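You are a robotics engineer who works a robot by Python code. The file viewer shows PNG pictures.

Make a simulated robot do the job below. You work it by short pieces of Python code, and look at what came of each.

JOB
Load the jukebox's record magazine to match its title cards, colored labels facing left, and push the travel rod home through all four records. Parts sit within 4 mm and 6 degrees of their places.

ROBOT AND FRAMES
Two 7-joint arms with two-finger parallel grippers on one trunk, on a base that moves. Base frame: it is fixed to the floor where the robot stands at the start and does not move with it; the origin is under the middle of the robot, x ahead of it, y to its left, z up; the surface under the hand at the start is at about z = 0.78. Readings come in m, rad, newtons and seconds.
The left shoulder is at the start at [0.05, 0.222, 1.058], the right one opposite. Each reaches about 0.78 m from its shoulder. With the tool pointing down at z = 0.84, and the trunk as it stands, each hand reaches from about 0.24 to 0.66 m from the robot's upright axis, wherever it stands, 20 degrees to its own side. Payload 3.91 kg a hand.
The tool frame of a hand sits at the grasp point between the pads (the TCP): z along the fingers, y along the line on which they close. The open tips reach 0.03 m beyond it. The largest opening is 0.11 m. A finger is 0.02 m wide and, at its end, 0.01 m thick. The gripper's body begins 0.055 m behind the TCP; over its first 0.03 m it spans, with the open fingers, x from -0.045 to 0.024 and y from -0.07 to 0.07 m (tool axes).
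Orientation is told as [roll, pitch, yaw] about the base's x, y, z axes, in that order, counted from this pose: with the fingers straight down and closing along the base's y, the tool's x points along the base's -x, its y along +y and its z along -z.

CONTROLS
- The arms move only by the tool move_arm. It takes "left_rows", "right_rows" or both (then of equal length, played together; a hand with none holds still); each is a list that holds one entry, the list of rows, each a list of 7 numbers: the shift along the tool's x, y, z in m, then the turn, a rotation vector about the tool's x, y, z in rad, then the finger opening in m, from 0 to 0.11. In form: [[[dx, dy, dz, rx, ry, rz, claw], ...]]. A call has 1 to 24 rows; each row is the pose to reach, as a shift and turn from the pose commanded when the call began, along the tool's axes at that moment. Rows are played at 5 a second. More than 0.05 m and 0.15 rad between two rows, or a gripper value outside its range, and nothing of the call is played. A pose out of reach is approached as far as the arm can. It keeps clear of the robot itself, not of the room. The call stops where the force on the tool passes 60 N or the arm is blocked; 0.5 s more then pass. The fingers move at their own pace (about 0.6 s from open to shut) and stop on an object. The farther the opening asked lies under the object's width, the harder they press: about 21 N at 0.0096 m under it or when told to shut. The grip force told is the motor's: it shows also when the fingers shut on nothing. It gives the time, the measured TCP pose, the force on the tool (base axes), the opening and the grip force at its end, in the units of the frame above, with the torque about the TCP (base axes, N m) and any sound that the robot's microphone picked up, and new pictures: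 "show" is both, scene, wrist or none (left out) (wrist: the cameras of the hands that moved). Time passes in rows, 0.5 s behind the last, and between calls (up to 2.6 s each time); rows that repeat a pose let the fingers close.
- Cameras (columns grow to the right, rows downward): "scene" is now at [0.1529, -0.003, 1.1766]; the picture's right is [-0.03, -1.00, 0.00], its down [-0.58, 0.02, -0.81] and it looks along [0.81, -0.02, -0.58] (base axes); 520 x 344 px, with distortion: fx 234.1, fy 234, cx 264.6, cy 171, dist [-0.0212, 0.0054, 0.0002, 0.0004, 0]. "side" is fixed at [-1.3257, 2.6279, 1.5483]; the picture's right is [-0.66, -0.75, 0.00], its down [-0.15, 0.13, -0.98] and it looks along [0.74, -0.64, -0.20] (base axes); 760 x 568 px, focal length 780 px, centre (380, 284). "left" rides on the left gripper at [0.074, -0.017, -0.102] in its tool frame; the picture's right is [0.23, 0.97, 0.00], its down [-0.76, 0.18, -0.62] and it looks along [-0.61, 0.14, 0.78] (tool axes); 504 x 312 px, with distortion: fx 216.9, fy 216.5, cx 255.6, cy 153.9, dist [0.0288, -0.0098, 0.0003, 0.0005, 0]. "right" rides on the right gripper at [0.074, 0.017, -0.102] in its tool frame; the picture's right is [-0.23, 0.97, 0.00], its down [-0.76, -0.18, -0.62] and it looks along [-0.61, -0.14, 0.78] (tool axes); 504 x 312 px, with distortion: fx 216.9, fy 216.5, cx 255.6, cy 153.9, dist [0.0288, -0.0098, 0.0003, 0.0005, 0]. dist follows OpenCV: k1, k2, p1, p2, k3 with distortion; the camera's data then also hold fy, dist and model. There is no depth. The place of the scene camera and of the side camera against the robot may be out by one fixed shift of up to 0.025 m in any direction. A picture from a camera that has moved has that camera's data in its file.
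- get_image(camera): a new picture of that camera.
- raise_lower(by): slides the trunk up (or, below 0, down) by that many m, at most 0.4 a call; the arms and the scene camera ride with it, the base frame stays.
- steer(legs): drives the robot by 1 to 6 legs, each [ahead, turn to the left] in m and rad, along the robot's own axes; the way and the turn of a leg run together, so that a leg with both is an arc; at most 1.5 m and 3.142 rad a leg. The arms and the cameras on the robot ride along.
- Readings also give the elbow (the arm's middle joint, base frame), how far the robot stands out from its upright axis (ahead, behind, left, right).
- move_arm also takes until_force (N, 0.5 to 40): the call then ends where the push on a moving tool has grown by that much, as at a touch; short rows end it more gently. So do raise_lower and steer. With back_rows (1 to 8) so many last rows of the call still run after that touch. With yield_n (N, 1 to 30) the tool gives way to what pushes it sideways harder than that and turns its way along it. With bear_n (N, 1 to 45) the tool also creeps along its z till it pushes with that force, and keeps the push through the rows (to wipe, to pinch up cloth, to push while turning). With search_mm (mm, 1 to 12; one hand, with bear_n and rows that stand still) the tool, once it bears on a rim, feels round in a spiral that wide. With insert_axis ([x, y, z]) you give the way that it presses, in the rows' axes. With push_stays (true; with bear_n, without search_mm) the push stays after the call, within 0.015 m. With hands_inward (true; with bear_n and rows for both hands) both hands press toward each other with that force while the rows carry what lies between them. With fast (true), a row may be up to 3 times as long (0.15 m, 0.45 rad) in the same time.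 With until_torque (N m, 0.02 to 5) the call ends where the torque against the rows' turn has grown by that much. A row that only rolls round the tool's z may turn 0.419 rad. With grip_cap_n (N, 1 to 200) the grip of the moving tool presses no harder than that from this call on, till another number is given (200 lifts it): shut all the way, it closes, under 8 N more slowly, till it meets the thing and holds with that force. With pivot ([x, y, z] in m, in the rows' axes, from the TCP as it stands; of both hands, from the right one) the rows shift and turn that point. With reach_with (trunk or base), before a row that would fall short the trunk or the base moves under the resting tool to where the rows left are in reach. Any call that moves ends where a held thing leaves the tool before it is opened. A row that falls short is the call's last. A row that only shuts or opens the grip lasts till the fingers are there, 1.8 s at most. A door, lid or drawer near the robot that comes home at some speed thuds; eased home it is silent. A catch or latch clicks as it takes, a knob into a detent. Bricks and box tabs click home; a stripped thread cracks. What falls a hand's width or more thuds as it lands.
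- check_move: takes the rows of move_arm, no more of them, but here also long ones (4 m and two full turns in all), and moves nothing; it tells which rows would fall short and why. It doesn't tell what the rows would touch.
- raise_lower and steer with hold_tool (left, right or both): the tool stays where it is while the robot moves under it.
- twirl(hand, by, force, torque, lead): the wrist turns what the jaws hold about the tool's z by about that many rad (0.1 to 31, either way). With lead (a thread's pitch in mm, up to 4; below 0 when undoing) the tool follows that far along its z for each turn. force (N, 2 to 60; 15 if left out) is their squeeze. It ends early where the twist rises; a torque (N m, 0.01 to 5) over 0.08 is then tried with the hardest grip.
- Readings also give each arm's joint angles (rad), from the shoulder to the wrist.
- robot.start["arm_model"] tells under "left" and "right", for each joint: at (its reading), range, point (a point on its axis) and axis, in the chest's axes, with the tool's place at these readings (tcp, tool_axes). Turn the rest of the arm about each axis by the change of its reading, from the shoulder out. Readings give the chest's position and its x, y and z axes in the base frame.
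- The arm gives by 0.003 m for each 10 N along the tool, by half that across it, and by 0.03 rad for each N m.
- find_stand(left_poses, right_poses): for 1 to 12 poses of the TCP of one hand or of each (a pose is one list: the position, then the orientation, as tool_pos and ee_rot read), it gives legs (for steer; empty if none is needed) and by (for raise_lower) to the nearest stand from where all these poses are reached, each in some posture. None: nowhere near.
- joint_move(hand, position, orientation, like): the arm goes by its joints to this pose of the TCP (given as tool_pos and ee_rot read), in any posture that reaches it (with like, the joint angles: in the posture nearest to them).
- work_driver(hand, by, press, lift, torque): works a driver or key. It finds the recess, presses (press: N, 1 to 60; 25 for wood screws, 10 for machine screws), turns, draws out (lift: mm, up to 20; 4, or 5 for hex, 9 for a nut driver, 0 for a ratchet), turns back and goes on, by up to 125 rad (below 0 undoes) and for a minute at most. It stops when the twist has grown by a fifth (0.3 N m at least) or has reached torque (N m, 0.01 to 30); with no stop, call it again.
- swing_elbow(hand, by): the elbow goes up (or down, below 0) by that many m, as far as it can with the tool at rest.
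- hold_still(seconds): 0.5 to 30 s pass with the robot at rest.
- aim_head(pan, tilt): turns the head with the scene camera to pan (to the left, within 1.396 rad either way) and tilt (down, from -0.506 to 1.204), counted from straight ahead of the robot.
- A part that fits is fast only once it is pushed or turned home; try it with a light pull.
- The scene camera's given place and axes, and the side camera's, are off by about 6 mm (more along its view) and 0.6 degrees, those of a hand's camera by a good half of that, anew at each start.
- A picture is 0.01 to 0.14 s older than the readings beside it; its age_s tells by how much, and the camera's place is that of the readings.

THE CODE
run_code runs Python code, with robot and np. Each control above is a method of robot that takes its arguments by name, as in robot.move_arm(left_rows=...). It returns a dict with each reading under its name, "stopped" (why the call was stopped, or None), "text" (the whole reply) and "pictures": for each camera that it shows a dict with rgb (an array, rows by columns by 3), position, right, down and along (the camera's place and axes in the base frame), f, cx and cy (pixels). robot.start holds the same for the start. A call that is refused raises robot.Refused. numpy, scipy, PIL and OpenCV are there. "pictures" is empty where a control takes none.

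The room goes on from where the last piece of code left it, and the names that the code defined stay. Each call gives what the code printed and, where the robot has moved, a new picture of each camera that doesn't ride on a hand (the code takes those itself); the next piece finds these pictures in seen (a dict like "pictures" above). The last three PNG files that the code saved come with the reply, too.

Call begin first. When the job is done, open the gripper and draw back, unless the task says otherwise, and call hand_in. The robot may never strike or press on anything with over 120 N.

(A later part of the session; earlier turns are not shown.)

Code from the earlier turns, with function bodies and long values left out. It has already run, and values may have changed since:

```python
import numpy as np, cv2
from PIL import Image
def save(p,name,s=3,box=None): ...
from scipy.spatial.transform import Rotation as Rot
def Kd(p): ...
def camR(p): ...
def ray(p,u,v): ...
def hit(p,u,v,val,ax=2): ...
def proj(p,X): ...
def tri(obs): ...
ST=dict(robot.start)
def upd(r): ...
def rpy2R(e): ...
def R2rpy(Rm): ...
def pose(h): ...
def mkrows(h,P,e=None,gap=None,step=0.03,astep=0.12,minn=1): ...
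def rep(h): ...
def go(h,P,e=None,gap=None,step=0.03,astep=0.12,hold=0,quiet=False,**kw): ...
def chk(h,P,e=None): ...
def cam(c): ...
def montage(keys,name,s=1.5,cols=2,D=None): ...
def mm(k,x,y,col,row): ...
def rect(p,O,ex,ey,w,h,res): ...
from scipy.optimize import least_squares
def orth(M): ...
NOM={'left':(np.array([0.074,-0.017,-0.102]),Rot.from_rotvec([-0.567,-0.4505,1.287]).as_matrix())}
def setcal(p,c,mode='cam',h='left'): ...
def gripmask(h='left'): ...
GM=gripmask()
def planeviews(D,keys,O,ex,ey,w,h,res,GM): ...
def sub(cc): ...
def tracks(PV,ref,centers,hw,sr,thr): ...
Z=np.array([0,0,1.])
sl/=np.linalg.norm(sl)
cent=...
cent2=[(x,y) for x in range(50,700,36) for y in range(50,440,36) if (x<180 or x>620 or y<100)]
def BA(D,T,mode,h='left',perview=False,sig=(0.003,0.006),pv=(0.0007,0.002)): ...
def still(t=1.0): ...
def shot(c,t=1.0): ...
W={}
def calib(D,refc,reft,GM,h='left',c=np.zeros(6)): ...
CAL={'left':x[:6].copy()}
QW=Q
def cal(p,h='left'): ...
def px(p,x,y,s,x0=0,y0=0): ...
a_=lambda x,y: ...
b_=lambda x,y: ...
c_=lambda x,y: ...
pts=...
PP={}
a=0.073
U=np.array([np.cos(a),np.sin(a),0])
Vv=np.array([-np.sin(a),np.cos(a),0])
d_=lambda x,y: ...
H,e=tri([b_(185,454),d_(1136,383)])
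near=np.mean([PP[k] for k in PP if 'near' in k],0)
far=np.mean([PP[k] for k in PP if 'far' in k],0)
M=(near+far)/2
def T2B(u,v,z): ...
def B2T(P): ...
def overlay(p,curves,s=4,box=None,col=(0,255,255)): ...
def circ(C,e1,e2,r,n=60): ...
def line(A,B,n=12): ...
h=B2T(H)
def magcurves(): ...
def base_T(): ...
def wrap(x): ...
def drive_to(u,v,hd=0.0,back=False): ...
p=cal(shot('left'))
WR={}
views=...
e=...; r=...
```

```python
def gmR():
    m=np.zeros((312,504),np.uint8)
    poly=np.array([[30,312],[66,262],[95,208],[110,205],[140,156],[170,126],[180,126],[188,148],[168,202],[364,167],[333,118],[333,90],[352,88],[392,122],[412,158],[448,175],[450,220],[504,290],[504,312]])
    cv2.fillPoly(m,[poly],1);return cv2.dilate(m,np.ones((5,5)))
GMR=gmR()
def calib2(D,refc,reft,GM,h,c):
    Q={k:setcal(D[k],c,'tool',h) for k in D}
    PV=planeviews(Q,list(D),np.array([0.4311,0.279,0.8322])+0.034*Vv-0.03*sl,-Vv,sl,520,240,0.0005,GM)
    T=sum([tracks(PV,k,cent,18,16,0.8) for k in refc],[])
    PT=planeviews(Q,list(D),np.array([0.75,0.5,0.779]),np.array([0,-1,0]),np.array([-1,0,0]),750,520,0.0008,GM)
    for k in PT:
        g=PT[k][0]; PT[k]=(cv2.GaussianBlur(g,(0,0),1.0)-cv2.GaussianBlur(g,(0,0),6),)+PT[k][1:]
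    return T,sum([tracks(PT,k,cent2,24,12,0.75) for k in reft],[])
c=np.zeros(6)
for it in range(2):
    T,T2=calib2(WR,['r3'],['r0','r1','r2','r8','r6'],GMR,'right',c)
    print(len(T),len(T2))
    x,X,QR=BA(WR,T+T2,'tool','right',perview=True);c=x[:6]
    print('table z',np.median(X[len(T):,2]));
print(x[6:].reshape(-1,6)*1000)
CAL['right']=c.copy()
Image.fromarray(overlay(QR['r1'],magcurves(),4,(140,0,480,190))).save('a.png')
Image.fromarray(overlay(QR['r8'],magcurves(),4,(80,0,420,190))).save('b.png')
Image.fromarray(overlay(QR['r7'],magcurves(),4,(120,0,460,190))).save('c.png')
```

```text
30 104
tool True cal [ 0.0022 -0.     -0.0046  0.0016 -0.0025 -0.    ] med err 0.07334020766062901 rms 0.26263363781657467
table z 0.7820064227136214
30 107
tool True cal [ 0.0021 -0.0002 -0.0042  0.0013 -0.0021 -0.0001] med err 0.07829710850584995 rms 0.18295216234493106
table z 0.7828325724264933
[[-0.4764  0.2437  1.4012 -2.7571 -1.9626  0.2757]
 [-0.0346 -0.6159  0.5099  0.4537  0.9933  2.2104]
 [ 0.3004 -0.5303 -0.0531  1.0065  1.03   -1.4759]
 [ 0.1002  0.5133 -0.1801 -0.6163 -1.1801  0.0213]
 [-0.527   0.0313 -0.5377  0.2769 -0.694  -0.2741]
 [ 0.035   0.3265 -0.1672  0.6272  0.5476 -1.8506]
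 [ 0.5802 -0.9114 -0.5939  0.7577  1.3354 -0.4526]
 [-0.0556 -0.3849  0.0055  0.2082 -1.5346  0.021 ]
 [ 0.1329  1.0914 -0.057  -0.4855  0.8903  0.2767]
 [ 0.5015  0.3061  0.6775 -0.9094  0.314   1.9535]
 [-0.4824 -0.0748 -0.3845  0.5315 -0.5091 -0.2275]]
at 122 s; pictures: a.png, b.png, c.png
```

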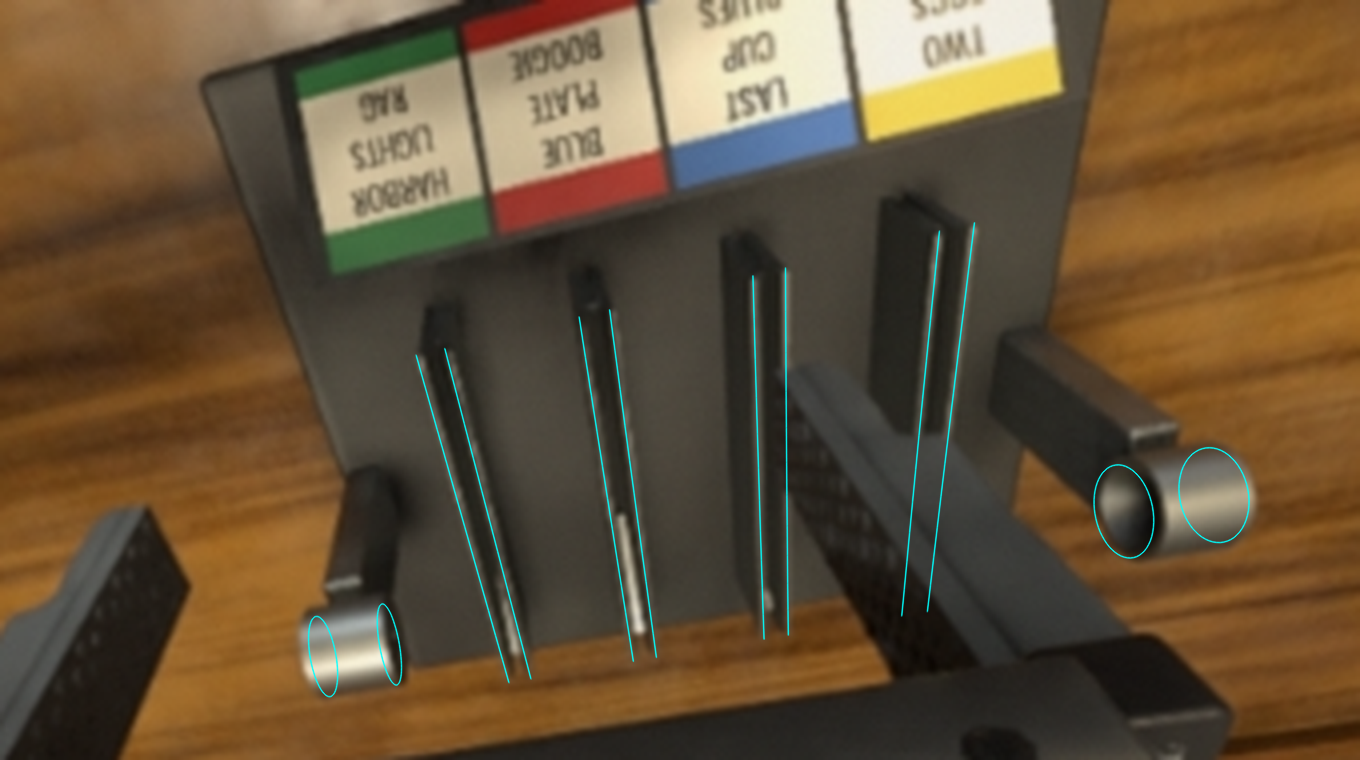

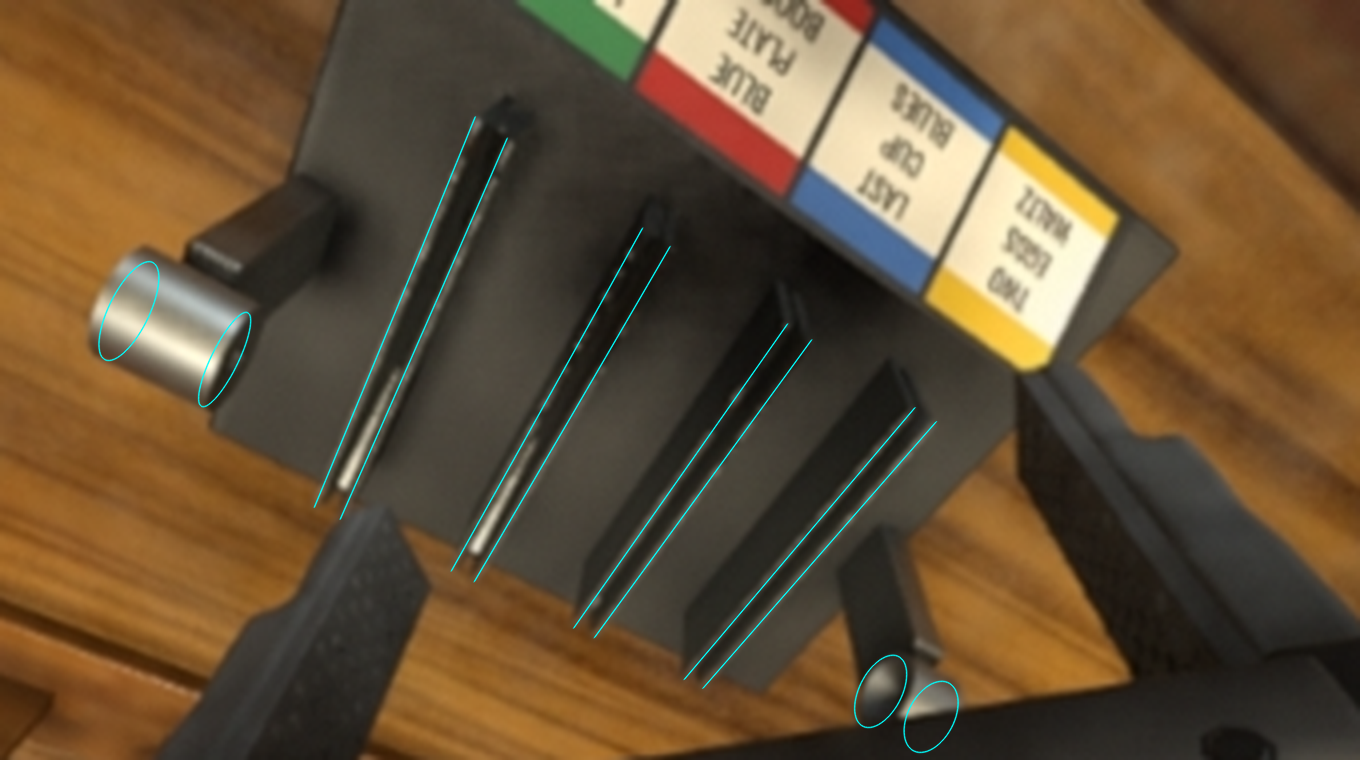

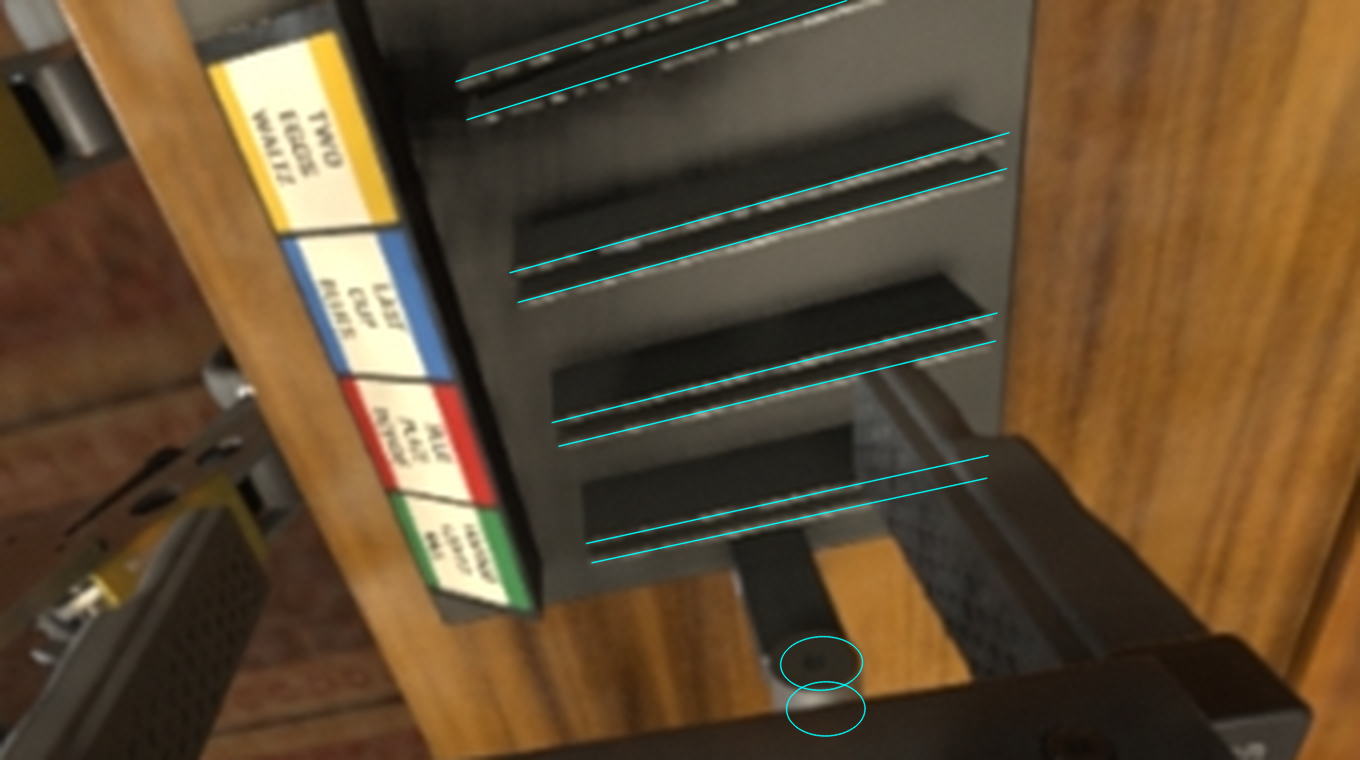

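```python
def BA2(D,T,sig=(0.003,0.006),pv=(0.0005,0.0015)):
    keys=sorted({o[0] for t in T for o in t})
    obs=np.array([(i,keys.index(o[0]),*cv2.undistortPoints(np.array([[o[1:]]],float),*Kd(D[o[0]]))[0,0]) for i,t in enumerate(T) for o in t])
    ti=obs[:,0].astype(int);ki=obs[:,1].astype(int);xy=obs[:,2:]
    def f(x,ret=False):
        Q=[setcal(D[k],(x[:6] if k[0]=='l' else x[6:12])+x[12+6*j:18+6*j],'tool','left' if k[0]=='l' else 'right') for j,k in enumerate(keys)]
        Ps=np.array([q['position'] for q in Q])[ki];Rs=np.array([camR(q) for q in Q])[ki]
        r=np.einsum('nij,nj->ni',Rs,np.c_[xy,np.ones(len(xy))]);r/=np.linalg.norm(r,axis=1)[:,None]
        Mx=np.eye(3)-r[:,:,None]*r[:,None,:]
        AA=np.zeros((len(T),3,3));bb=np.zeros((len(T),3));np.add.at(AA,ti,Mx);np.add.at(bb,ti,np.einsum('nij,nj->ni',Mx,Ps))
        X=np.linalg.solve(AA,bb[...,None])[...,0]
        Y=np.einsum('nji,nj->ni',Rs,X[ti]-Ps);e=(Y[:,:2]/Y[:,2:]-xy)*216.9
        if ret: return X,e,dict(zip(keys,Q))
        e=e.ravel()/0.15; e=np.sign(e)*np.sqrt(2*np.log1p(e*e/2))
        return np.concatenate([e,(x[:12].reshape(-1,6)/np.repeat(sig,3)).ravel(),(x[12:].reshape(-1,6)/np.repeat(pv,3)).ravel()])
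    x0=np.r_[CAL['left'],CAL['right'],np.zeros(6*len(keys))]
    s=least_squares(f,x0,x_scale=0.001,max_nfev=40)
    X,e,Q=f(s.x,True)
    print(s.x[:12].reshape(2,6),'med',np.median(np.linalg.norm(e,axis=1)))
    return s.x,X,Q
DD={**W,**WR}
QQ={k:cal(DD[k],'left' if k[0]=='l' else 'right') for k in DD}
def pv_all(O,ex,ey,w,h,res):
    return {**planeviews(QQ,list(W),O,ex,ey,w,h,res,GM),**planeviews(QQ,list(WR),O,ex,ey,w,h,res,GMR)}
PV=pv_all(np.array([0.4311,0.279,0.8322])+0.034*Vv-0.03*sl,-Vv,sl,520,240,0.0005)
T=tracks(PV,'r3',cent,18,16,0.85)
PT=pv_all(np.array([0.75,0.5,0.78]),np.array([0,-1,0]),np.array([-1,0,0]),750,520,0.0008)
for k in PT:
    g=PT[k][0]; PT[k]=(cv2.GaussianBlur(g,(0,0),1.5)-cv2.GaussianBlur(g,(0,0),6),)+PT[k][1:]
T2=sum([tracks(PT,k,cent2,24,12,0.8) for k in ['l0','l1','l2','l11','r1','r8']],[])
print(len(T),len(T2))
x,X,QA=BA2(DD,T+T2)
print('table',np.median(X[len(T):,2]),X[0]);print((x[12:].reshape(-1,6)*1000).round(1))
for k in ['l2','l13','l11','l9']: QW[k]=QA[k]
a_=lambda x,y:px(QA['l13'],x,y,4,60);b_=lambda x,y:px(QA['l2'],x,y,4,20);c_=lambda x,y:px(QA['l9'],x,y,4,100);d_=lambda x,y:px(QA['l11'],x,y,4,80)
print('hole',B2T(tri([b_(185,454),d_(1136,383)])[0]))
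for k,o in pts.items():
    o2=[(QA[[kk for kk in ['l13','l2','l9'] if W[kk]['rgb'] is oo[0]['rgb']][0]],oo[1],oo[2]) for oo in o]
    PP[k]=tri(o2)[0];print(k,B2T(PP[k]))
```

```text
32 131
[[ 0.0031  0.0028  0.0018 -0.0014 -0.0023  0.003 ]
 [ 0.002   0.0006 -0.0068  0.0019 -0.0015 -0.0025]] med 0.08145587766122271
table 0.7796117426733431 [0.4305 0.2804 0.8302]
[[-0.5 -0.1 -0.  -0.4 -0.1 -0.2]
 [ 0.3 -0.1  0.9 -0.5  1.3  0.8]
 [-0.3 -0.3  0.3  0.7 -2.2  0.1]
 [ 0.3  0.8  0.1  0.1 -1.6  1.6]
 [-0.2 -0.1  0.2  1.7  1.7 -0.5]
 [ 0.3 -0.4 -0.   0.4 -1.2 -0.8]
 [-0.3  0.3 -0.6 -0.1  0.9  0.4]
 [-0.6 -0.  -0.3  0.8  1.  -1.2]
 [ 0.1 -0.1 -0.5 -0.9 -0.  -0.2]
 [ 0.5  0.2  0.6  0.6 -0.5  2.1]
 [-0.2 -0.2  0.1 -0.2  1.4  0.1]
 [-0.1  0.6 -0.4  0.3 -0.  -0.3]
 [ 0.9 -0.8  0.4 -1.5  0.2 -1.3]
 [-0.1  0.4 -0.8 -1.2 -0.8 -0.2]
 [-0.4  0.5  0.9 -2.2 -2.1 -0.1]
 [-0.6 -0.5  0.4  0.3  0.   1.6]
 [ 0.3 -0.3  0.3  1.2  1.5 -1.7]
 [ 0.5  0.5 -0.5  0.3 -0.1  0.1]
 [-0.5  0.2 -0.6  0.3 -1.  -0.3]
 [ 0.4  0.4 -0.4  1.3  0.2 -1.9]
 [ 0.4 -1.2 -0.3  0.   1.3 -0.7]
 [-0.1 -0.6  0.4 -1.1 -1.3  0. ]
 [ 0.3  0.8 -0.5 -1.3  1.5  0.2]
 [ 0.5  0.3  0.7 -0.5  0.2  2.2]
 [-0.8 -0.1 -0.6  1.7 -0.3  0.3]]
hole [ 0.0001 -0.1046  0.8854]
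g near R [-0.0693 -0.0796  0.8371]
g near L [-0.0695 -0.0705  0.8377]
r near R [-0.0698 -0.0294  0.8373]
r near L [-0.07   -0.0202  0.8384]
b near R [-0.0694  0.0204  0.8377]
b near L [-0.0696  0.0296  0.8383]
y near R [-0.069   0.0704  0.8365]
y near L [-0.0692  0.0793  0.8378]
g far R [ 0.0673 -0.078   0.8404]
g far L [ 0.0669 -0.0699  0.8407]
r far R [ 0.066  -0.0288  0.8416]
r far L [ 0.069  -0.0208  0.8374]
b far R [0.0688 0.0205 0.8387]
b far L [0.0697 0.0293 0.8379]
y far R [0.0704 0.0705 0.8362]
y far L [0.0704 0.0794 0.8362]
at 122 s; pictures: none, as the robot has not moved
```

```python
CAL['left']=x[:6].copy();CAL['right']=x[6:12].copy()
def RT(roll,pitch,yaw): return Rot.from_euler('z',a).as_matrix()@rpy2R([roll,pitch,yaw])
def aim(h,target,Rm,dist,uv=(255,75)):
    p=dict(W['l0']);p['tp']=np.zeros(3);p['tR']=Rm;q=cal(p,h)
    o,r=ray(q,*uv);return np.array(target)-r*dist-o
RECv={'blue':0.347,'green':-0.034,'red':-0.224,'yellow':-0.415}
RV={}
go('right',T2B(-0.03,-0.2,1.05),RT(0,0,0))
for h,names in [('right',['yellow','red']),('left',['blue','green'])]:
    for n in names:
        for j,(pit,yw,dist) in enumerate([(-0.6,0.0,0.36),(-0.35,0.5 if h=='right' else -0.5,0.36)]):
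            Rm=RT(0,pit,yw);P=aim(h,T2B(0.30,RECv[n],0.90),Rm,dist)
            print(n,B2T(P),chk(h,P,Rm))
```

```text
right t 123.9 pos [ 0.5207 -0.0137  1.0491] rot [0.    0.004 0.073] F [0.0, 0.0, 0.2] T [-0.02, 0.0, -0.01] gap 0.1102 grip 0.2 stopped None {}
yellow [ 0.1404 -0.4071  1.074 ] every row is in reach
yellow [ 0.1983 -0.4616  1.1081] right hand would fall short: row 6, 7, 8 (row 6: joint 7 at its end (1 is at the shoulder); short by 0.037 m and 0.07 rad; another posture of the arm reaches the last pose; with reach_with the robot looks for a place from which the rows are in reach)
red [ 0.1404 -0.2161  1.074 ] every row is in reach
red [ 0.1983 -0.2706  1.1081] right hand would fall short: row 5 (row 5: joint 7 at its end (1 is at the shoulder); short by 0.022 m and 0.07 rad; another posture of the arm reaches the last pose; with reach_with the robot looks for a place from which the rows are in reach)
blue [0.1313 0.3355 1.0738] every row is in reach
blue [0.1888 0.3947 1.1102] every row is in reach
green [ 0.1313 -0.0455  1.0738] every row is in reach
green [0.1888 0.0137 1.1102] every row is in reach
at 124 s; pictures: scene, side
```

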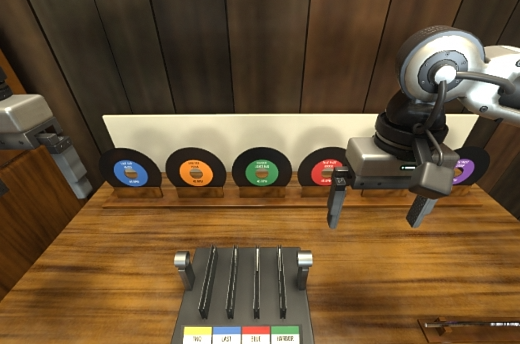

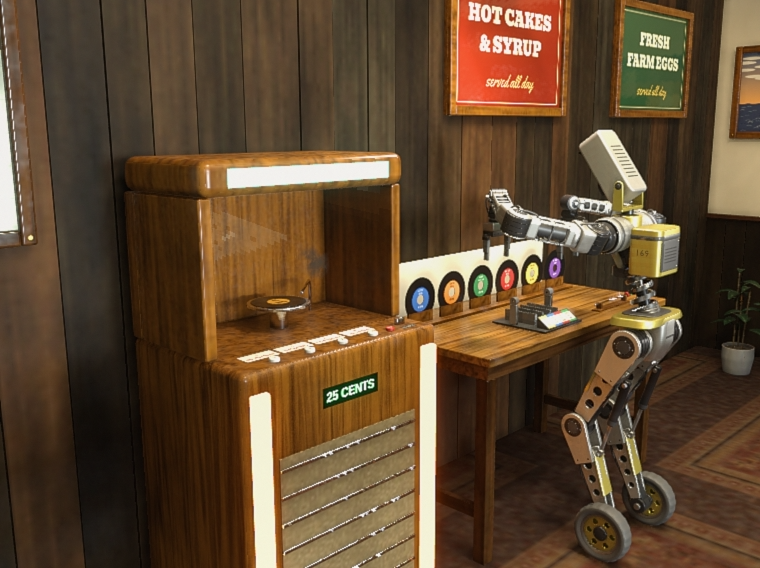

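```python
plan=[('right','red',-0.6,0,0.34),('right','yellow',-0.6,0,0.34),('right','yellow',-0.45,-0.6,0.36),('right','red',-0.45,-0.6,0.36)]
for h,n,pit,yw,dist in plan:
    Rm=RT(0,pit,yw);P=aim(h,T2B(0.30,RECv[n],0.90),Rm,dist);c=chk(h,P,Rm)
    if 'every' not in c: print(n,c);continue
    go(h,P,Rm,quiet=True);RV[n+('1' if yw==0 else '2')]=cal(shot(h),h)
go('right',T2B(-0.03,-0.30,1.08),RT(0,0,0))
plan=[('left','blue',-0.6,0,0.34),('left','blue',-0.45,0.6,0.36),('left','green',-0.45,-0.6,0.36),('left','green',-0.6,0,0.34)]
for h,n,pit,yw,dist in plan:
    Rm=RT(0,pit,yw);P=aim(h,T2B(0.30,RECv[n],0.90),Rm,dist);c=chk(h,P,Rm)
    if 'every' not in c: print(n,c);continue
    go(h,P,Rm,quiet=True);RV[n+('1' if yw==0 else '2')]=cal(shot(h),h)
go('left',T2B(-0.03,0.22,1.08),RT(0,0,0))
ks=sorted(RV);print(ks)
def mont2(D,ks,name,box,s,cols=2,curves=None):
    ims=[overlay(D[k],curves or [],s,box) for k in ks]
    for im,k in zip(ims,ks): cv2.putText(im,k,(5,im.shape[0]-8),0,0.8,(255,0,0),2)
    while len(ims)%cols: ims.append(ims[0]*0)
    Image.fromarray(np.vstack([np.hstack(ims[i:i+cols]) for i in range(0,len(ims),cols)])).save(name)
mont2(RV,ks[:4],'a.png',(130,0,380,200),3);mont2(RV,ks[4:],'b.png',(130,0,380,200),3)
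```

```text
right t 137.4 pos [ 0.532  -0.1153  1.0824] rot [ 0.004 -0.001  0.074] F [0.0, -0.7, -0.5] T [0.0, 0.0, 0.05] gap 0.1102 grip 0.2 stopped None {}
left t 151.9 pos [0.4917 0.4051 1.0792] rot [0.    0.005 0.066] F [-0.9, 0.0, -1.0] T [0.01, 0.01, -0.01] gap 0.11 grip 0.1 stopped None {}
['blue1', 'blue2', 'green1', 'green2', 'red1', 'red2', 'yellow1', 'yellow2']
at 152 s; pictures: scene, side, a.png, b.png
```

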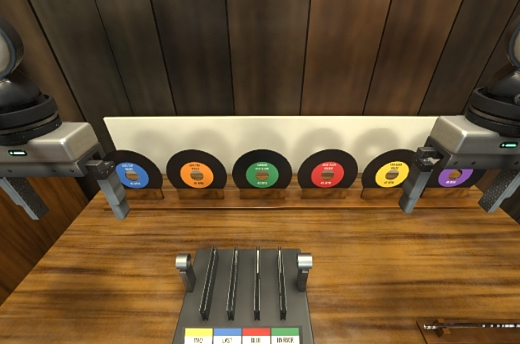

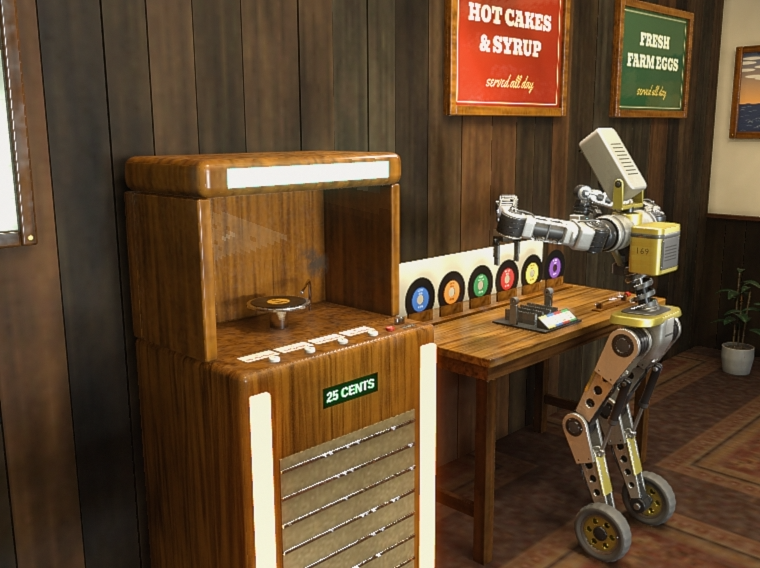

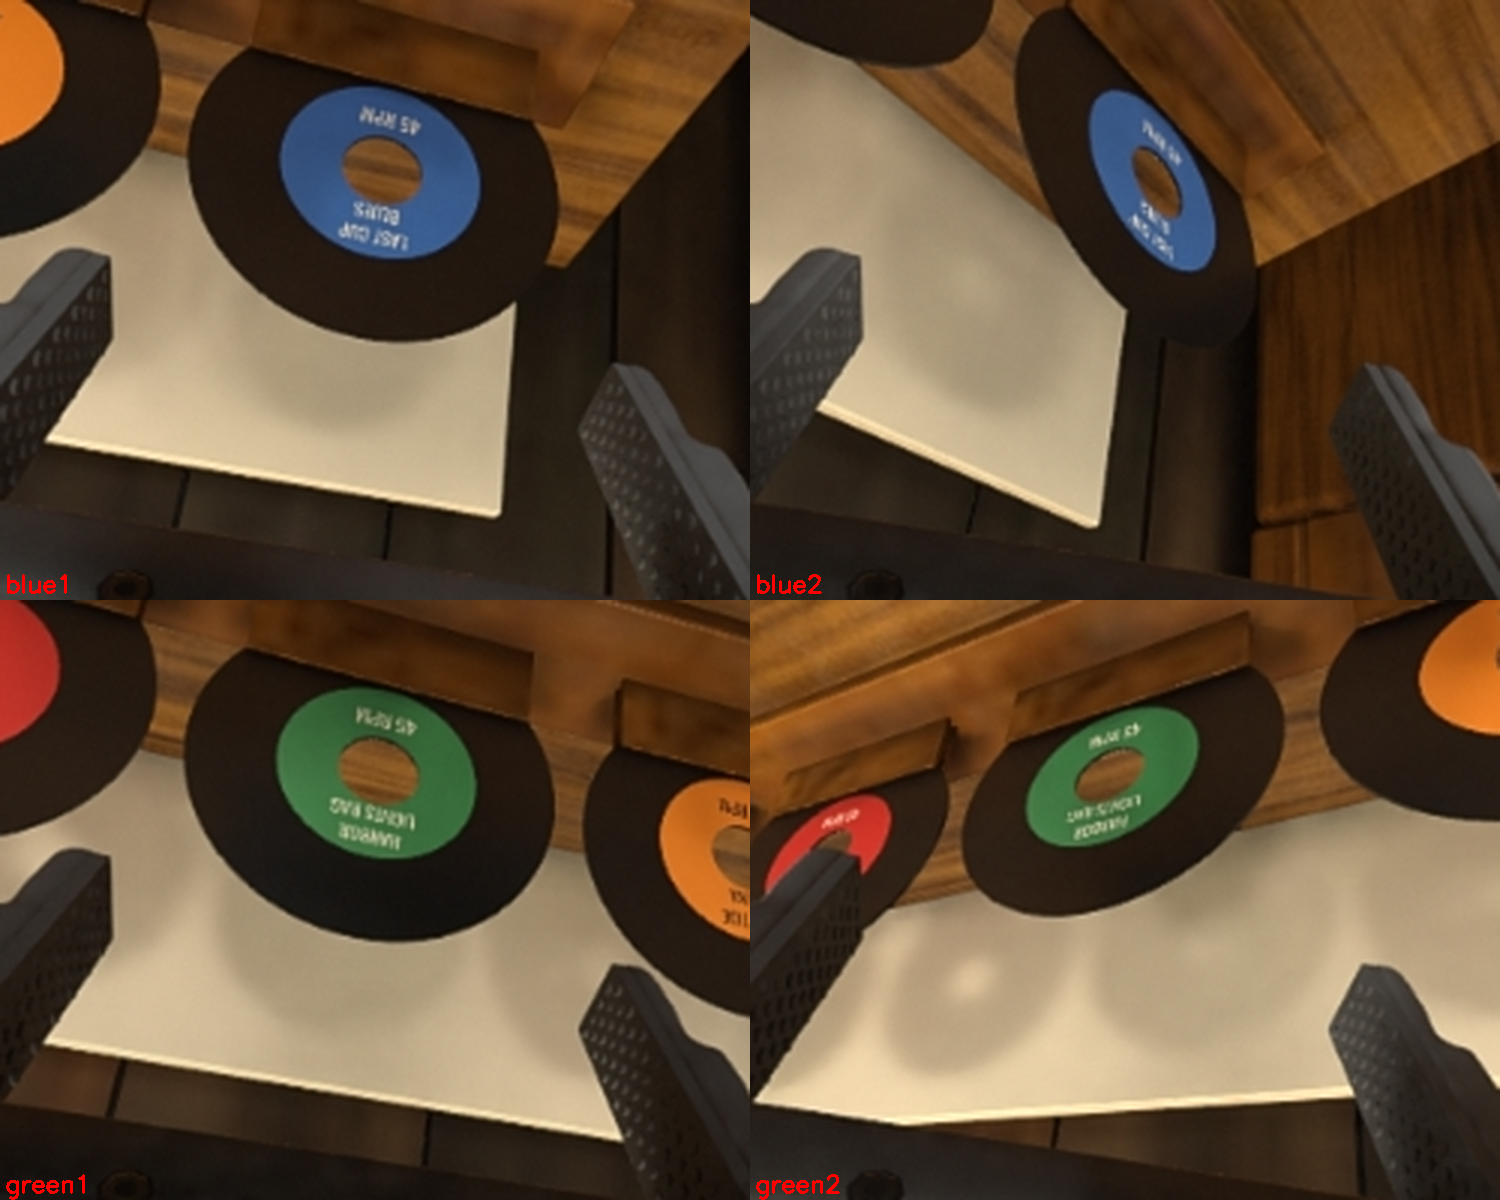

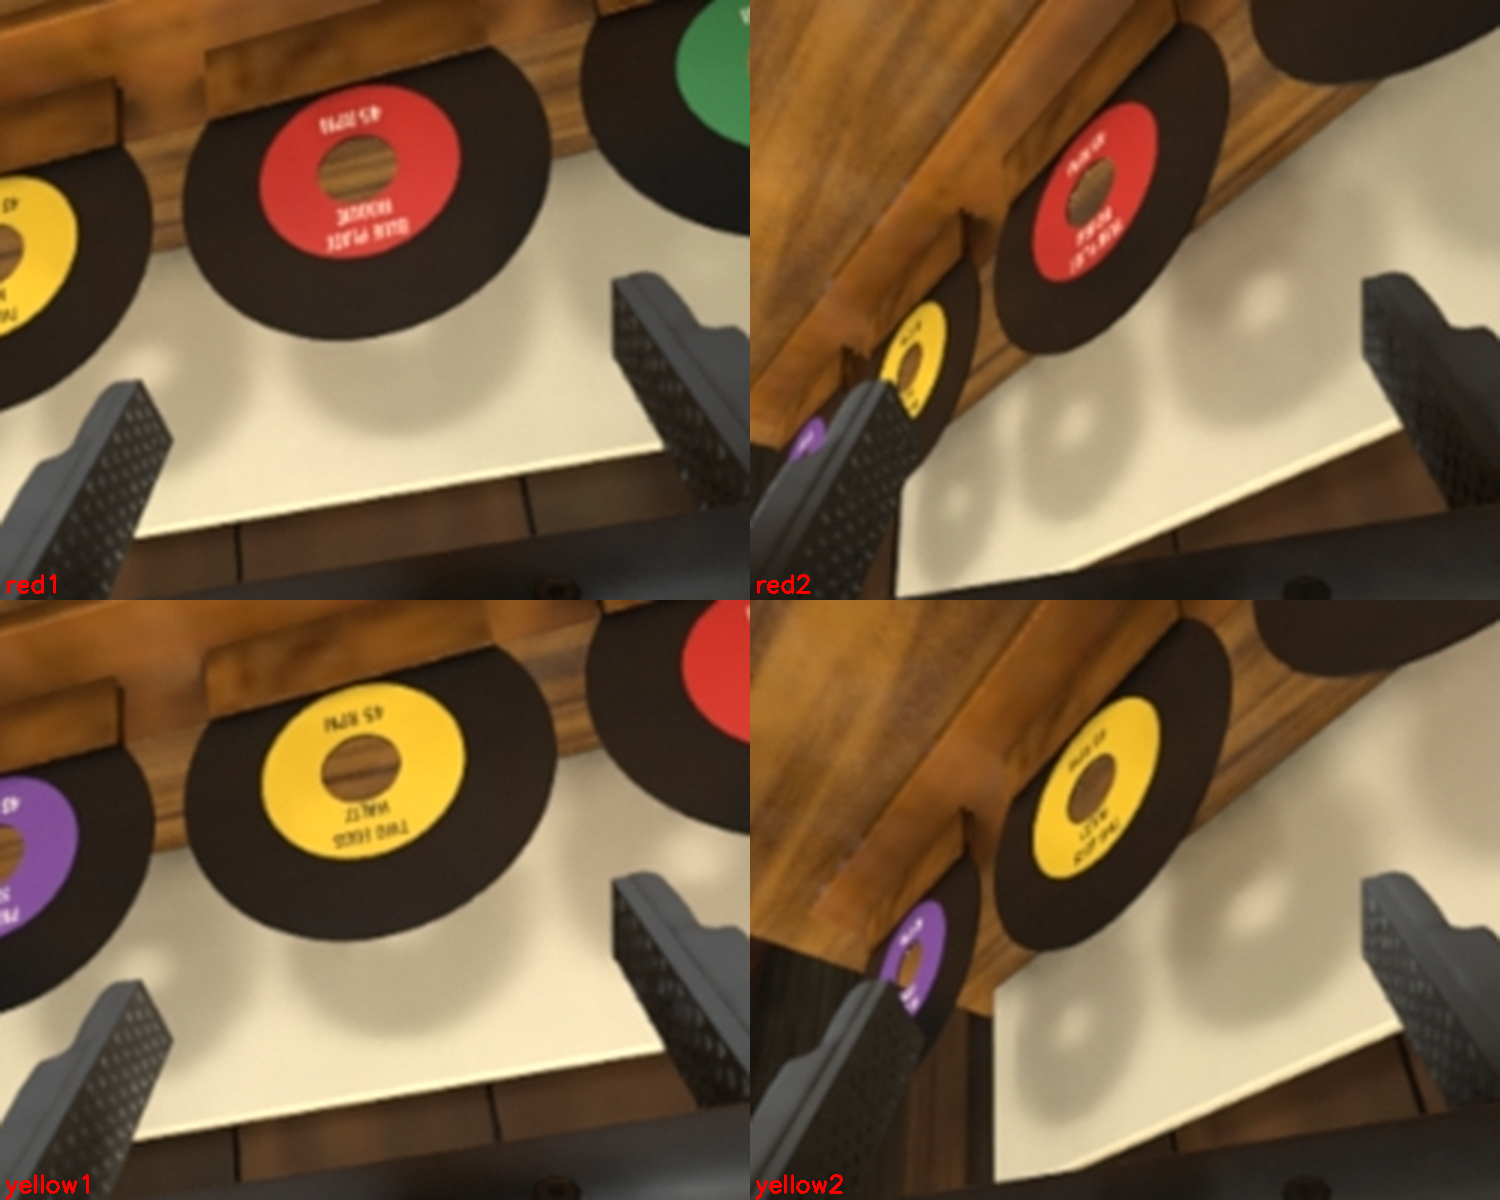

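```python
from scipy.ndimage import map_coordinates,gaussian_filter
def edgepts(p,C,n,r,ang,w=3.0,inside='bright',minc=15):
    e1=np.cross(Z,n);e1/=np.linalg.norm(e1);e2=np.cross(n,e1)
    D3=np.cos(ang)[:,None]*e1+np.sin(ang)[:,None]*e2
    uv=proj(p,C+r*D3);tv=proj(p,C+r*(np.cos(ang+0.01)[:,None]*e1+np.sin(ang+0.01)[:,None]*e2))-uv
    nv=np.c_[tv[:,1],-tv[:,0]];nv/=np.linalg.norm(nv,axis=1)[:,None]
    ou=proj(p,C+1.05*r*D3)-uv;nv*=np.sign((nv*ou).sum(1))[:,None]
    g=gaussian_filter(p['rgb'].astype(float).max(2),0.6);s=np.arange(-w,w+0.01,0.1);out=[]
    for q,m in zip(uv,nv):
        if not(3<q[0]<g.shape[1]-4 and 3<q[1]<g.shape[0]-4): continue
        pr=map_coordinates(g,[q[1]+s*m[1],q[0]+s*m[0]],order=3,prefilter=False);d=np.gradient(pr,s)*(-1 if inside=='bright' else 1)
        i=d.argmax()
        if d[i]>minc and 0<i<len(s)-1: out.append(q+s[i]*m)
    return np.array(out).reshape(-1,2)
def nrm(t): return Rot.from_rotvec(t[0]*Vv+t[1]*Z).apply(U)
def rays(p,uv):
    xy=cv2.undistortPoints(uv.reshape(-1,1,2).astype(float),*Kd(p))[:,0];return np.c_[xy,np.ones(len(xy))]@camR(p).T
def fitrec(ps,C0,nf=nrm,rl=0.046,ro=0.0875,ws=(8,3,2),angL=None,angO=None):
    x=np.r_[C0,0,0,rl,ro]
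    for w in ws:
        E=[]
        for p in ps:
            n=nf(x[3:5])
            for j,(ang,ins) in enumerate([(np.linspace(0,6.28,80) if angL is None else angL,'bright'),(np.linspace(-0.3,3.44,80) if angO is None else angO,'dark')]):
                if j==1 and w>4: continue
                e=edgepts(p,x[:3],n,x[5+j],ang,w,ins,10)
                if len(e): E.append((p['position'],rays(p,e),j))
        def f(x):
            n=nf(x[3:5]);o=[]
            for P,r,j in E:
                X=P+r*(((x[:3]-P)@n)/(r@n))[:,None];o.append(np.linalg.norm(X-x[:3],axis=1)-x[5+j])
            return np.r_[np.concatenate(o)/0.0005,x[3:5]/0.05,(x[6]-ro)/0.002]
        s=least_squares(f,x,loss='soft_l1',x_scale=0.001);x=s.x
    return x,np.median(np.abs(s.fun))*0.5
REC={}
ini={'blue':[(381,171),(1157-750,181)],'green':[(378,171),(1110-750,175)],'red':[(357,170),(1090-750,193)],'yellow':[(360,168),(1091-750,190)]}
for n in ini:
    ps=[RV[n+'1'],RV[n+'2']]
    C0,e=tri([px(p,*q,3,130) for p,q in zip(ps,ini[n])])
    x,e2=fitrec(ps,C0);REC[n]=x
    print(n,B2T(C0),e,'fit',B2T(x[:3]),x[3:],e2)
print('board corner',B2T(tri([px(RV['blue1'],498,514,3,130),px(RV['blue2'],1097-750,524,3,130)])[0]))
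cs=[circ(REC[n][:3],Vv,Z,r) for n in REC for r in REC[n][5:]]
mont2(RV,['blue2','green2','red2','yellow1'],'a.png',(130,0,380,200),3,curves=cs)
```

```text
blue [0.282  0.3439 0.8841] [0.5, 0.5] fit [0.2824 0.3447 0.8833] [ 0.0006 -0.0005  0.0474  0.0887] 0.2631102751159409
green [ 0.277  -0.0358  0.8889] [0.0, 0.0] fit [ 0.2755 -0.0358  0.8899] [ 0.0018 -0.006   0.046   0.0861] 0.25535313433347473
red [ 0.2779 -0.2256  0.8869] [0.4, 0.4] fit [ 0.2775 -0.2256  0.8868] [ 0.0012 -0.0074  0.047   0.0871] 0.2906821477851318
yellow [ 0.2781 -0.4172  0.8859] [0.6, 0.6] fit [ 0.2781 -0.417   0.8855] [ 0.0054 -0.0115  0.0472  0.0875] 0.3851970112398184
board corner [0.4381 0.4689 0.9982]
at 152 s; pictures: a.png
```

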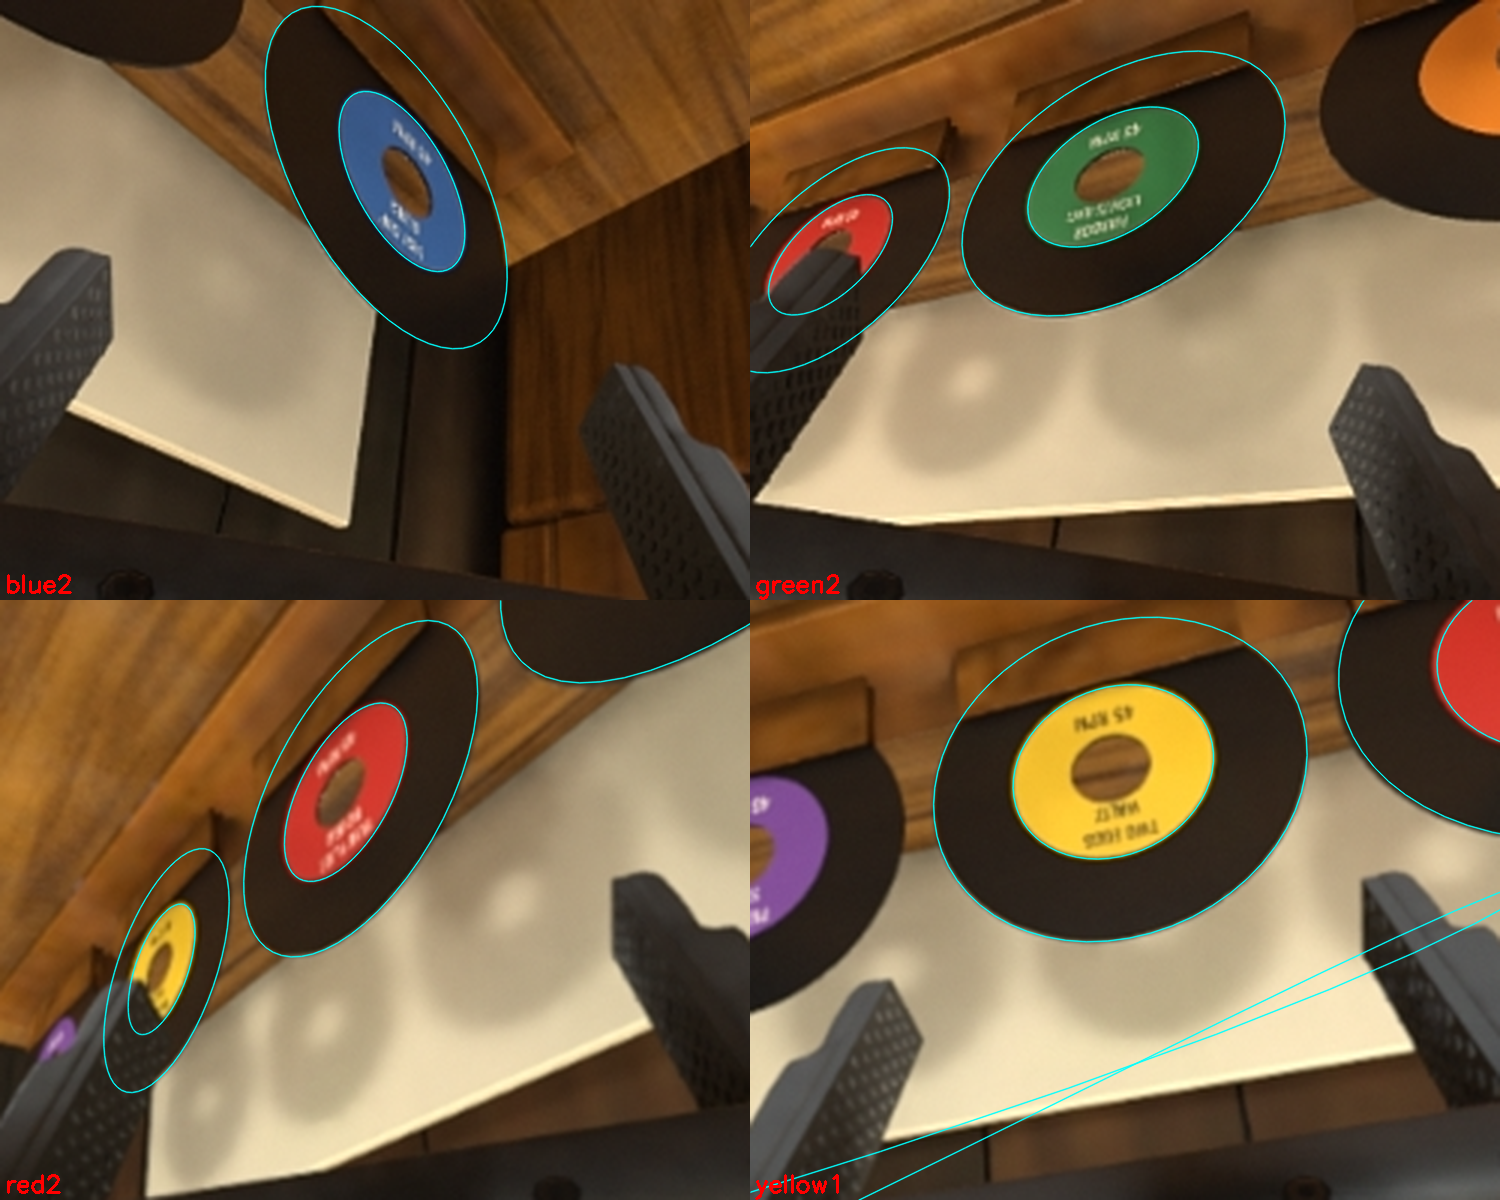

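```python
sd=seen['side'];save(sd,'a.png',4,(500,240,720,568))
# table front edge from calibrated wrist views
for k,uv in [('l9',[(100+230/4,20/4),(100+258/4,670/4)]),('l11',[(80+300/4,546/4),(80+1000/4,683/4)])]:
    print([B2T(hit(QA[k],*q,0.7796)) for q in uv])
print(ST['chest position'],base_T())
```

```text
[array([-0.187 ,  0.0677,  0.7796]), array([-0.1886, -0.2071,  0.7796])]
[array([-0.1889,  0.1489,  0.7796]), array([-0.1907, -0.1902,  0.7796])]
[0.1316, 0.131, 1.174] (np.float64(-0.40734129858477186), np.float64(-0.028679733256813823), 0.0030000000000000027)
at 152 s; pictures: a.png
```

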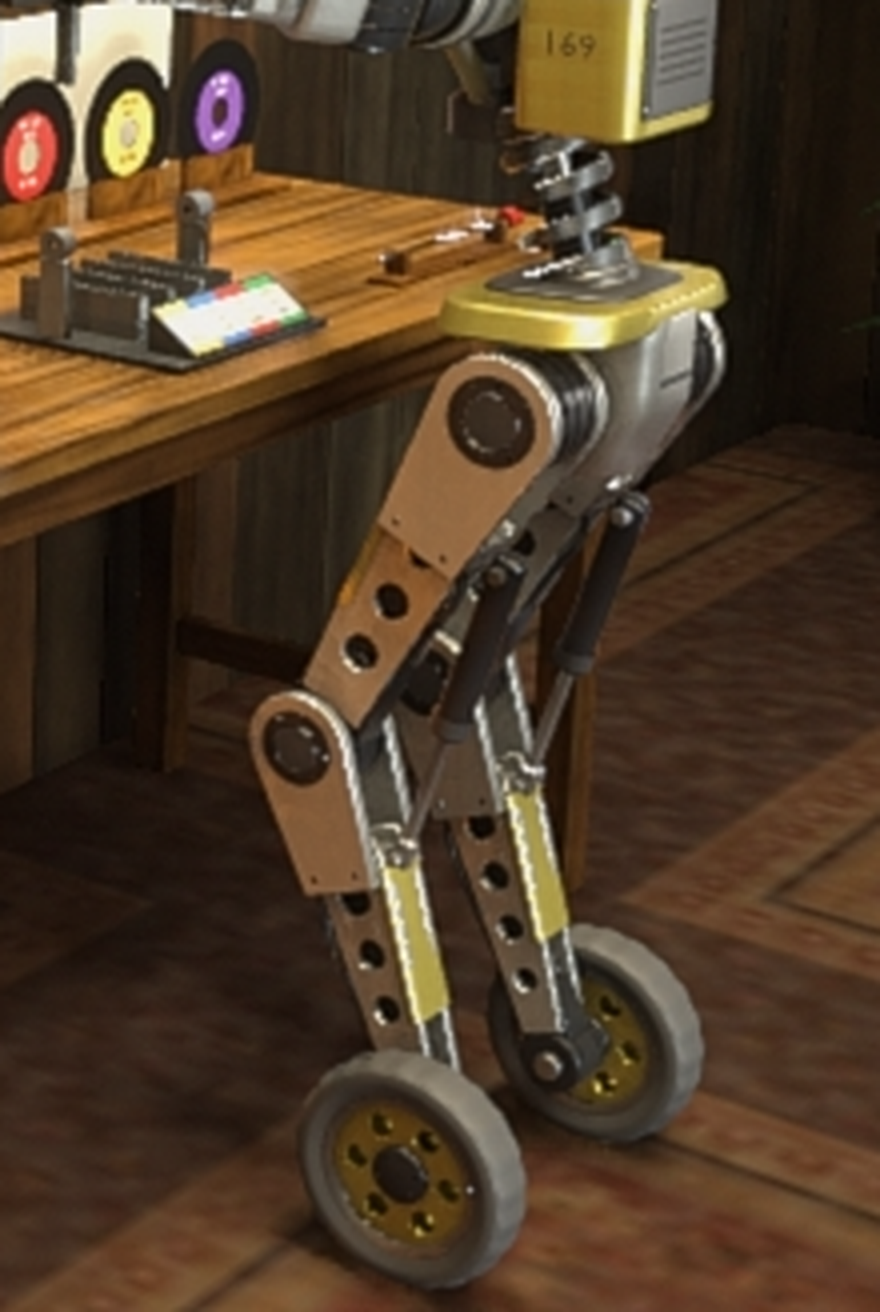

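```python
def hitv(p,uu,vv,v):
    o,r=ray(p,uu,vv);t=(v-B2T(o)[1])/(r@Vv);return B2T(o+t*r)
ub,vb,_=base_T()
for n,(x_,y_) in {'hub':(400,1173),'knee':(297,748),'hip':(490,420),'thigh1':(380,520),'thigh2':(340,600),'thigh3':(305,680),'kneefront':(250,735),'plate':(440,320)}.items():
    print(n,[hitv(sd,500+x_/4,240+y_/4,vb+dv)-[ub,vb,0] for dv in (0.16,0.2,0.24,0.28)])
# triangulate knee with first side view is not possible; use r7 and l9 views for the legs
save(QA['r7'],'a.png',3)
print(B2T(hit(sd,500+0/4,240+470/4,0.7796)),B2T(hit(sd,500+430/4,240+322/4,0.7796)))
```

```text
hub [array([0.0052, 0.16  , 0.0836]), array([-0.0157,  0.2   ,  0.1077]), array([-0.0367,  0.24  ,  0.1317]), array([-0.0577,  0.28  ,  0.1557])]
knee [array([0.1336, 0.16  , 0.4612]), array([0.1105, 0.2   , 0.4791]), array([0.0875, 0.24  , 0.4969]), array([0.0644, 0.28  , 0.5147])]
hip [array([-0.0361,  0.16  ,  0.8091]), array([-0.0563,  0.2   ,  0.8212]), array([-0.0766,  0.24  ,  0.8333]), array([-0.0969,  0.28  ,  0.8455])]
thigh1 [array([0.0627, 0.16  , 0.6968]), array([0.0408, 0.2   , 0.7108]), array([0.0189, 0.24  , 0.7247]), array([-0.003 ,  0.28  ,  0.7387])]
thigh2 [array([0.0979, 0.16  , 0.6133]), array([0.0754, 0.2   , 0.6286]), array([0.0529, 0.24  , 0.644 ]), array([0.0305, 0.28  , 0.6593])]
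thigh3 [array([0.129 , 0.16  , 0.5286]), array([0.106 , 0.2   , 0.5454]), array([0.083 , 0.24  , 0.5621]), array([0.06  , 0.28  , 0.5788])]
kneefront [array([0.1833, 0.16  , 0.4601]), array([0.1594, 0.2   , 0.478 ]), array([0.1356, 0.24  , 0.4958]), array([0.1117, 0.28  , 0.5137])]
plate [array([0.0163, 0.16  , 0.8888]), array([-0.0048,  0.2   ,  0.8997]), array([-0.026 ,  0.24  ,  0.9105]), array([-0.0471,  0.28  ,  0.9213])]
[-0.1739  0.4705  0.7796] [-0.1746 -0.2577  0.7796]
at 152 s; pictures: a.png
```

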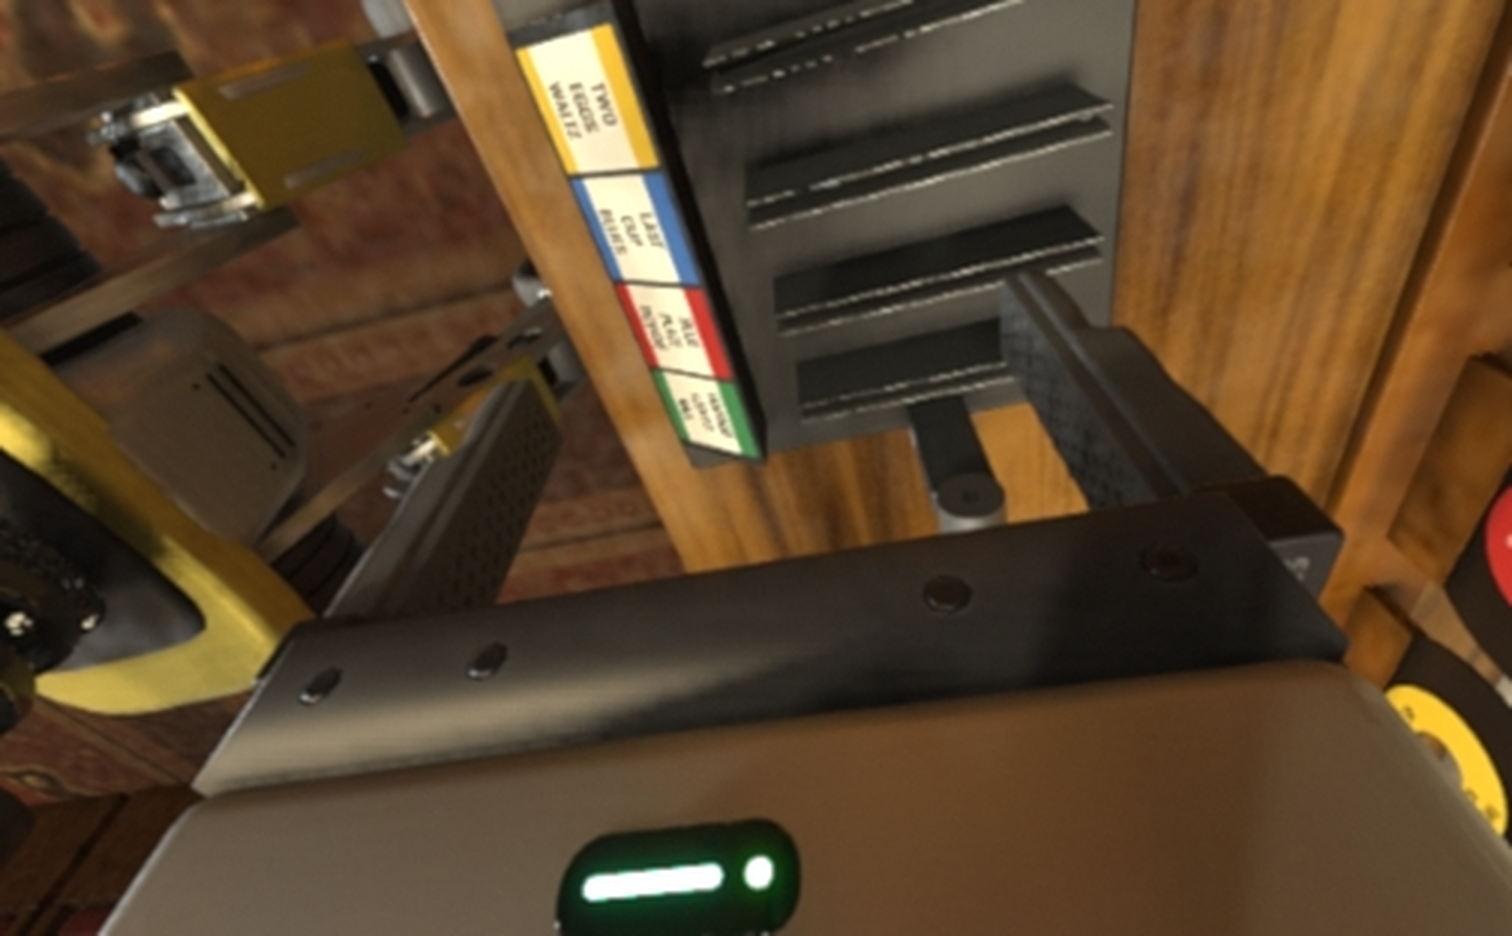

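```python
p=QA['r7']
for n,(l,r_) in {'bracket':((165,160),(412,462)),'plate top':((220,150),(447,440)),'plate bottom':((375,92),(545,385))}.items():
    def f(x): return np.r_[proj(p,T2B(ub+x[0],vb+x[1],x[2]))[0]-np.array(l)/3,proj(p,T2B(ub+x[0],vb-x[1],x[2]))[0]-np.array(r_)/3]
    s=least_squares(f,[0.05,0.15,0.7]);print(n,s.x,s.fun)
```

```text
bracket [-0.0164  0.1253  0.6733] [ 0.7385 -0.5809 -1.0179  0.8009]
plate top [0.01   0.1215 0.6582] [ 1.38   -1.0074 -1.8795  1.3684]
plate bottom [0.0849 0.1233 0.5914] [ 0.4433 -0.2512 -0.5942  0.3351]
at 152 s; pictures: none, as the robot has not moved
```

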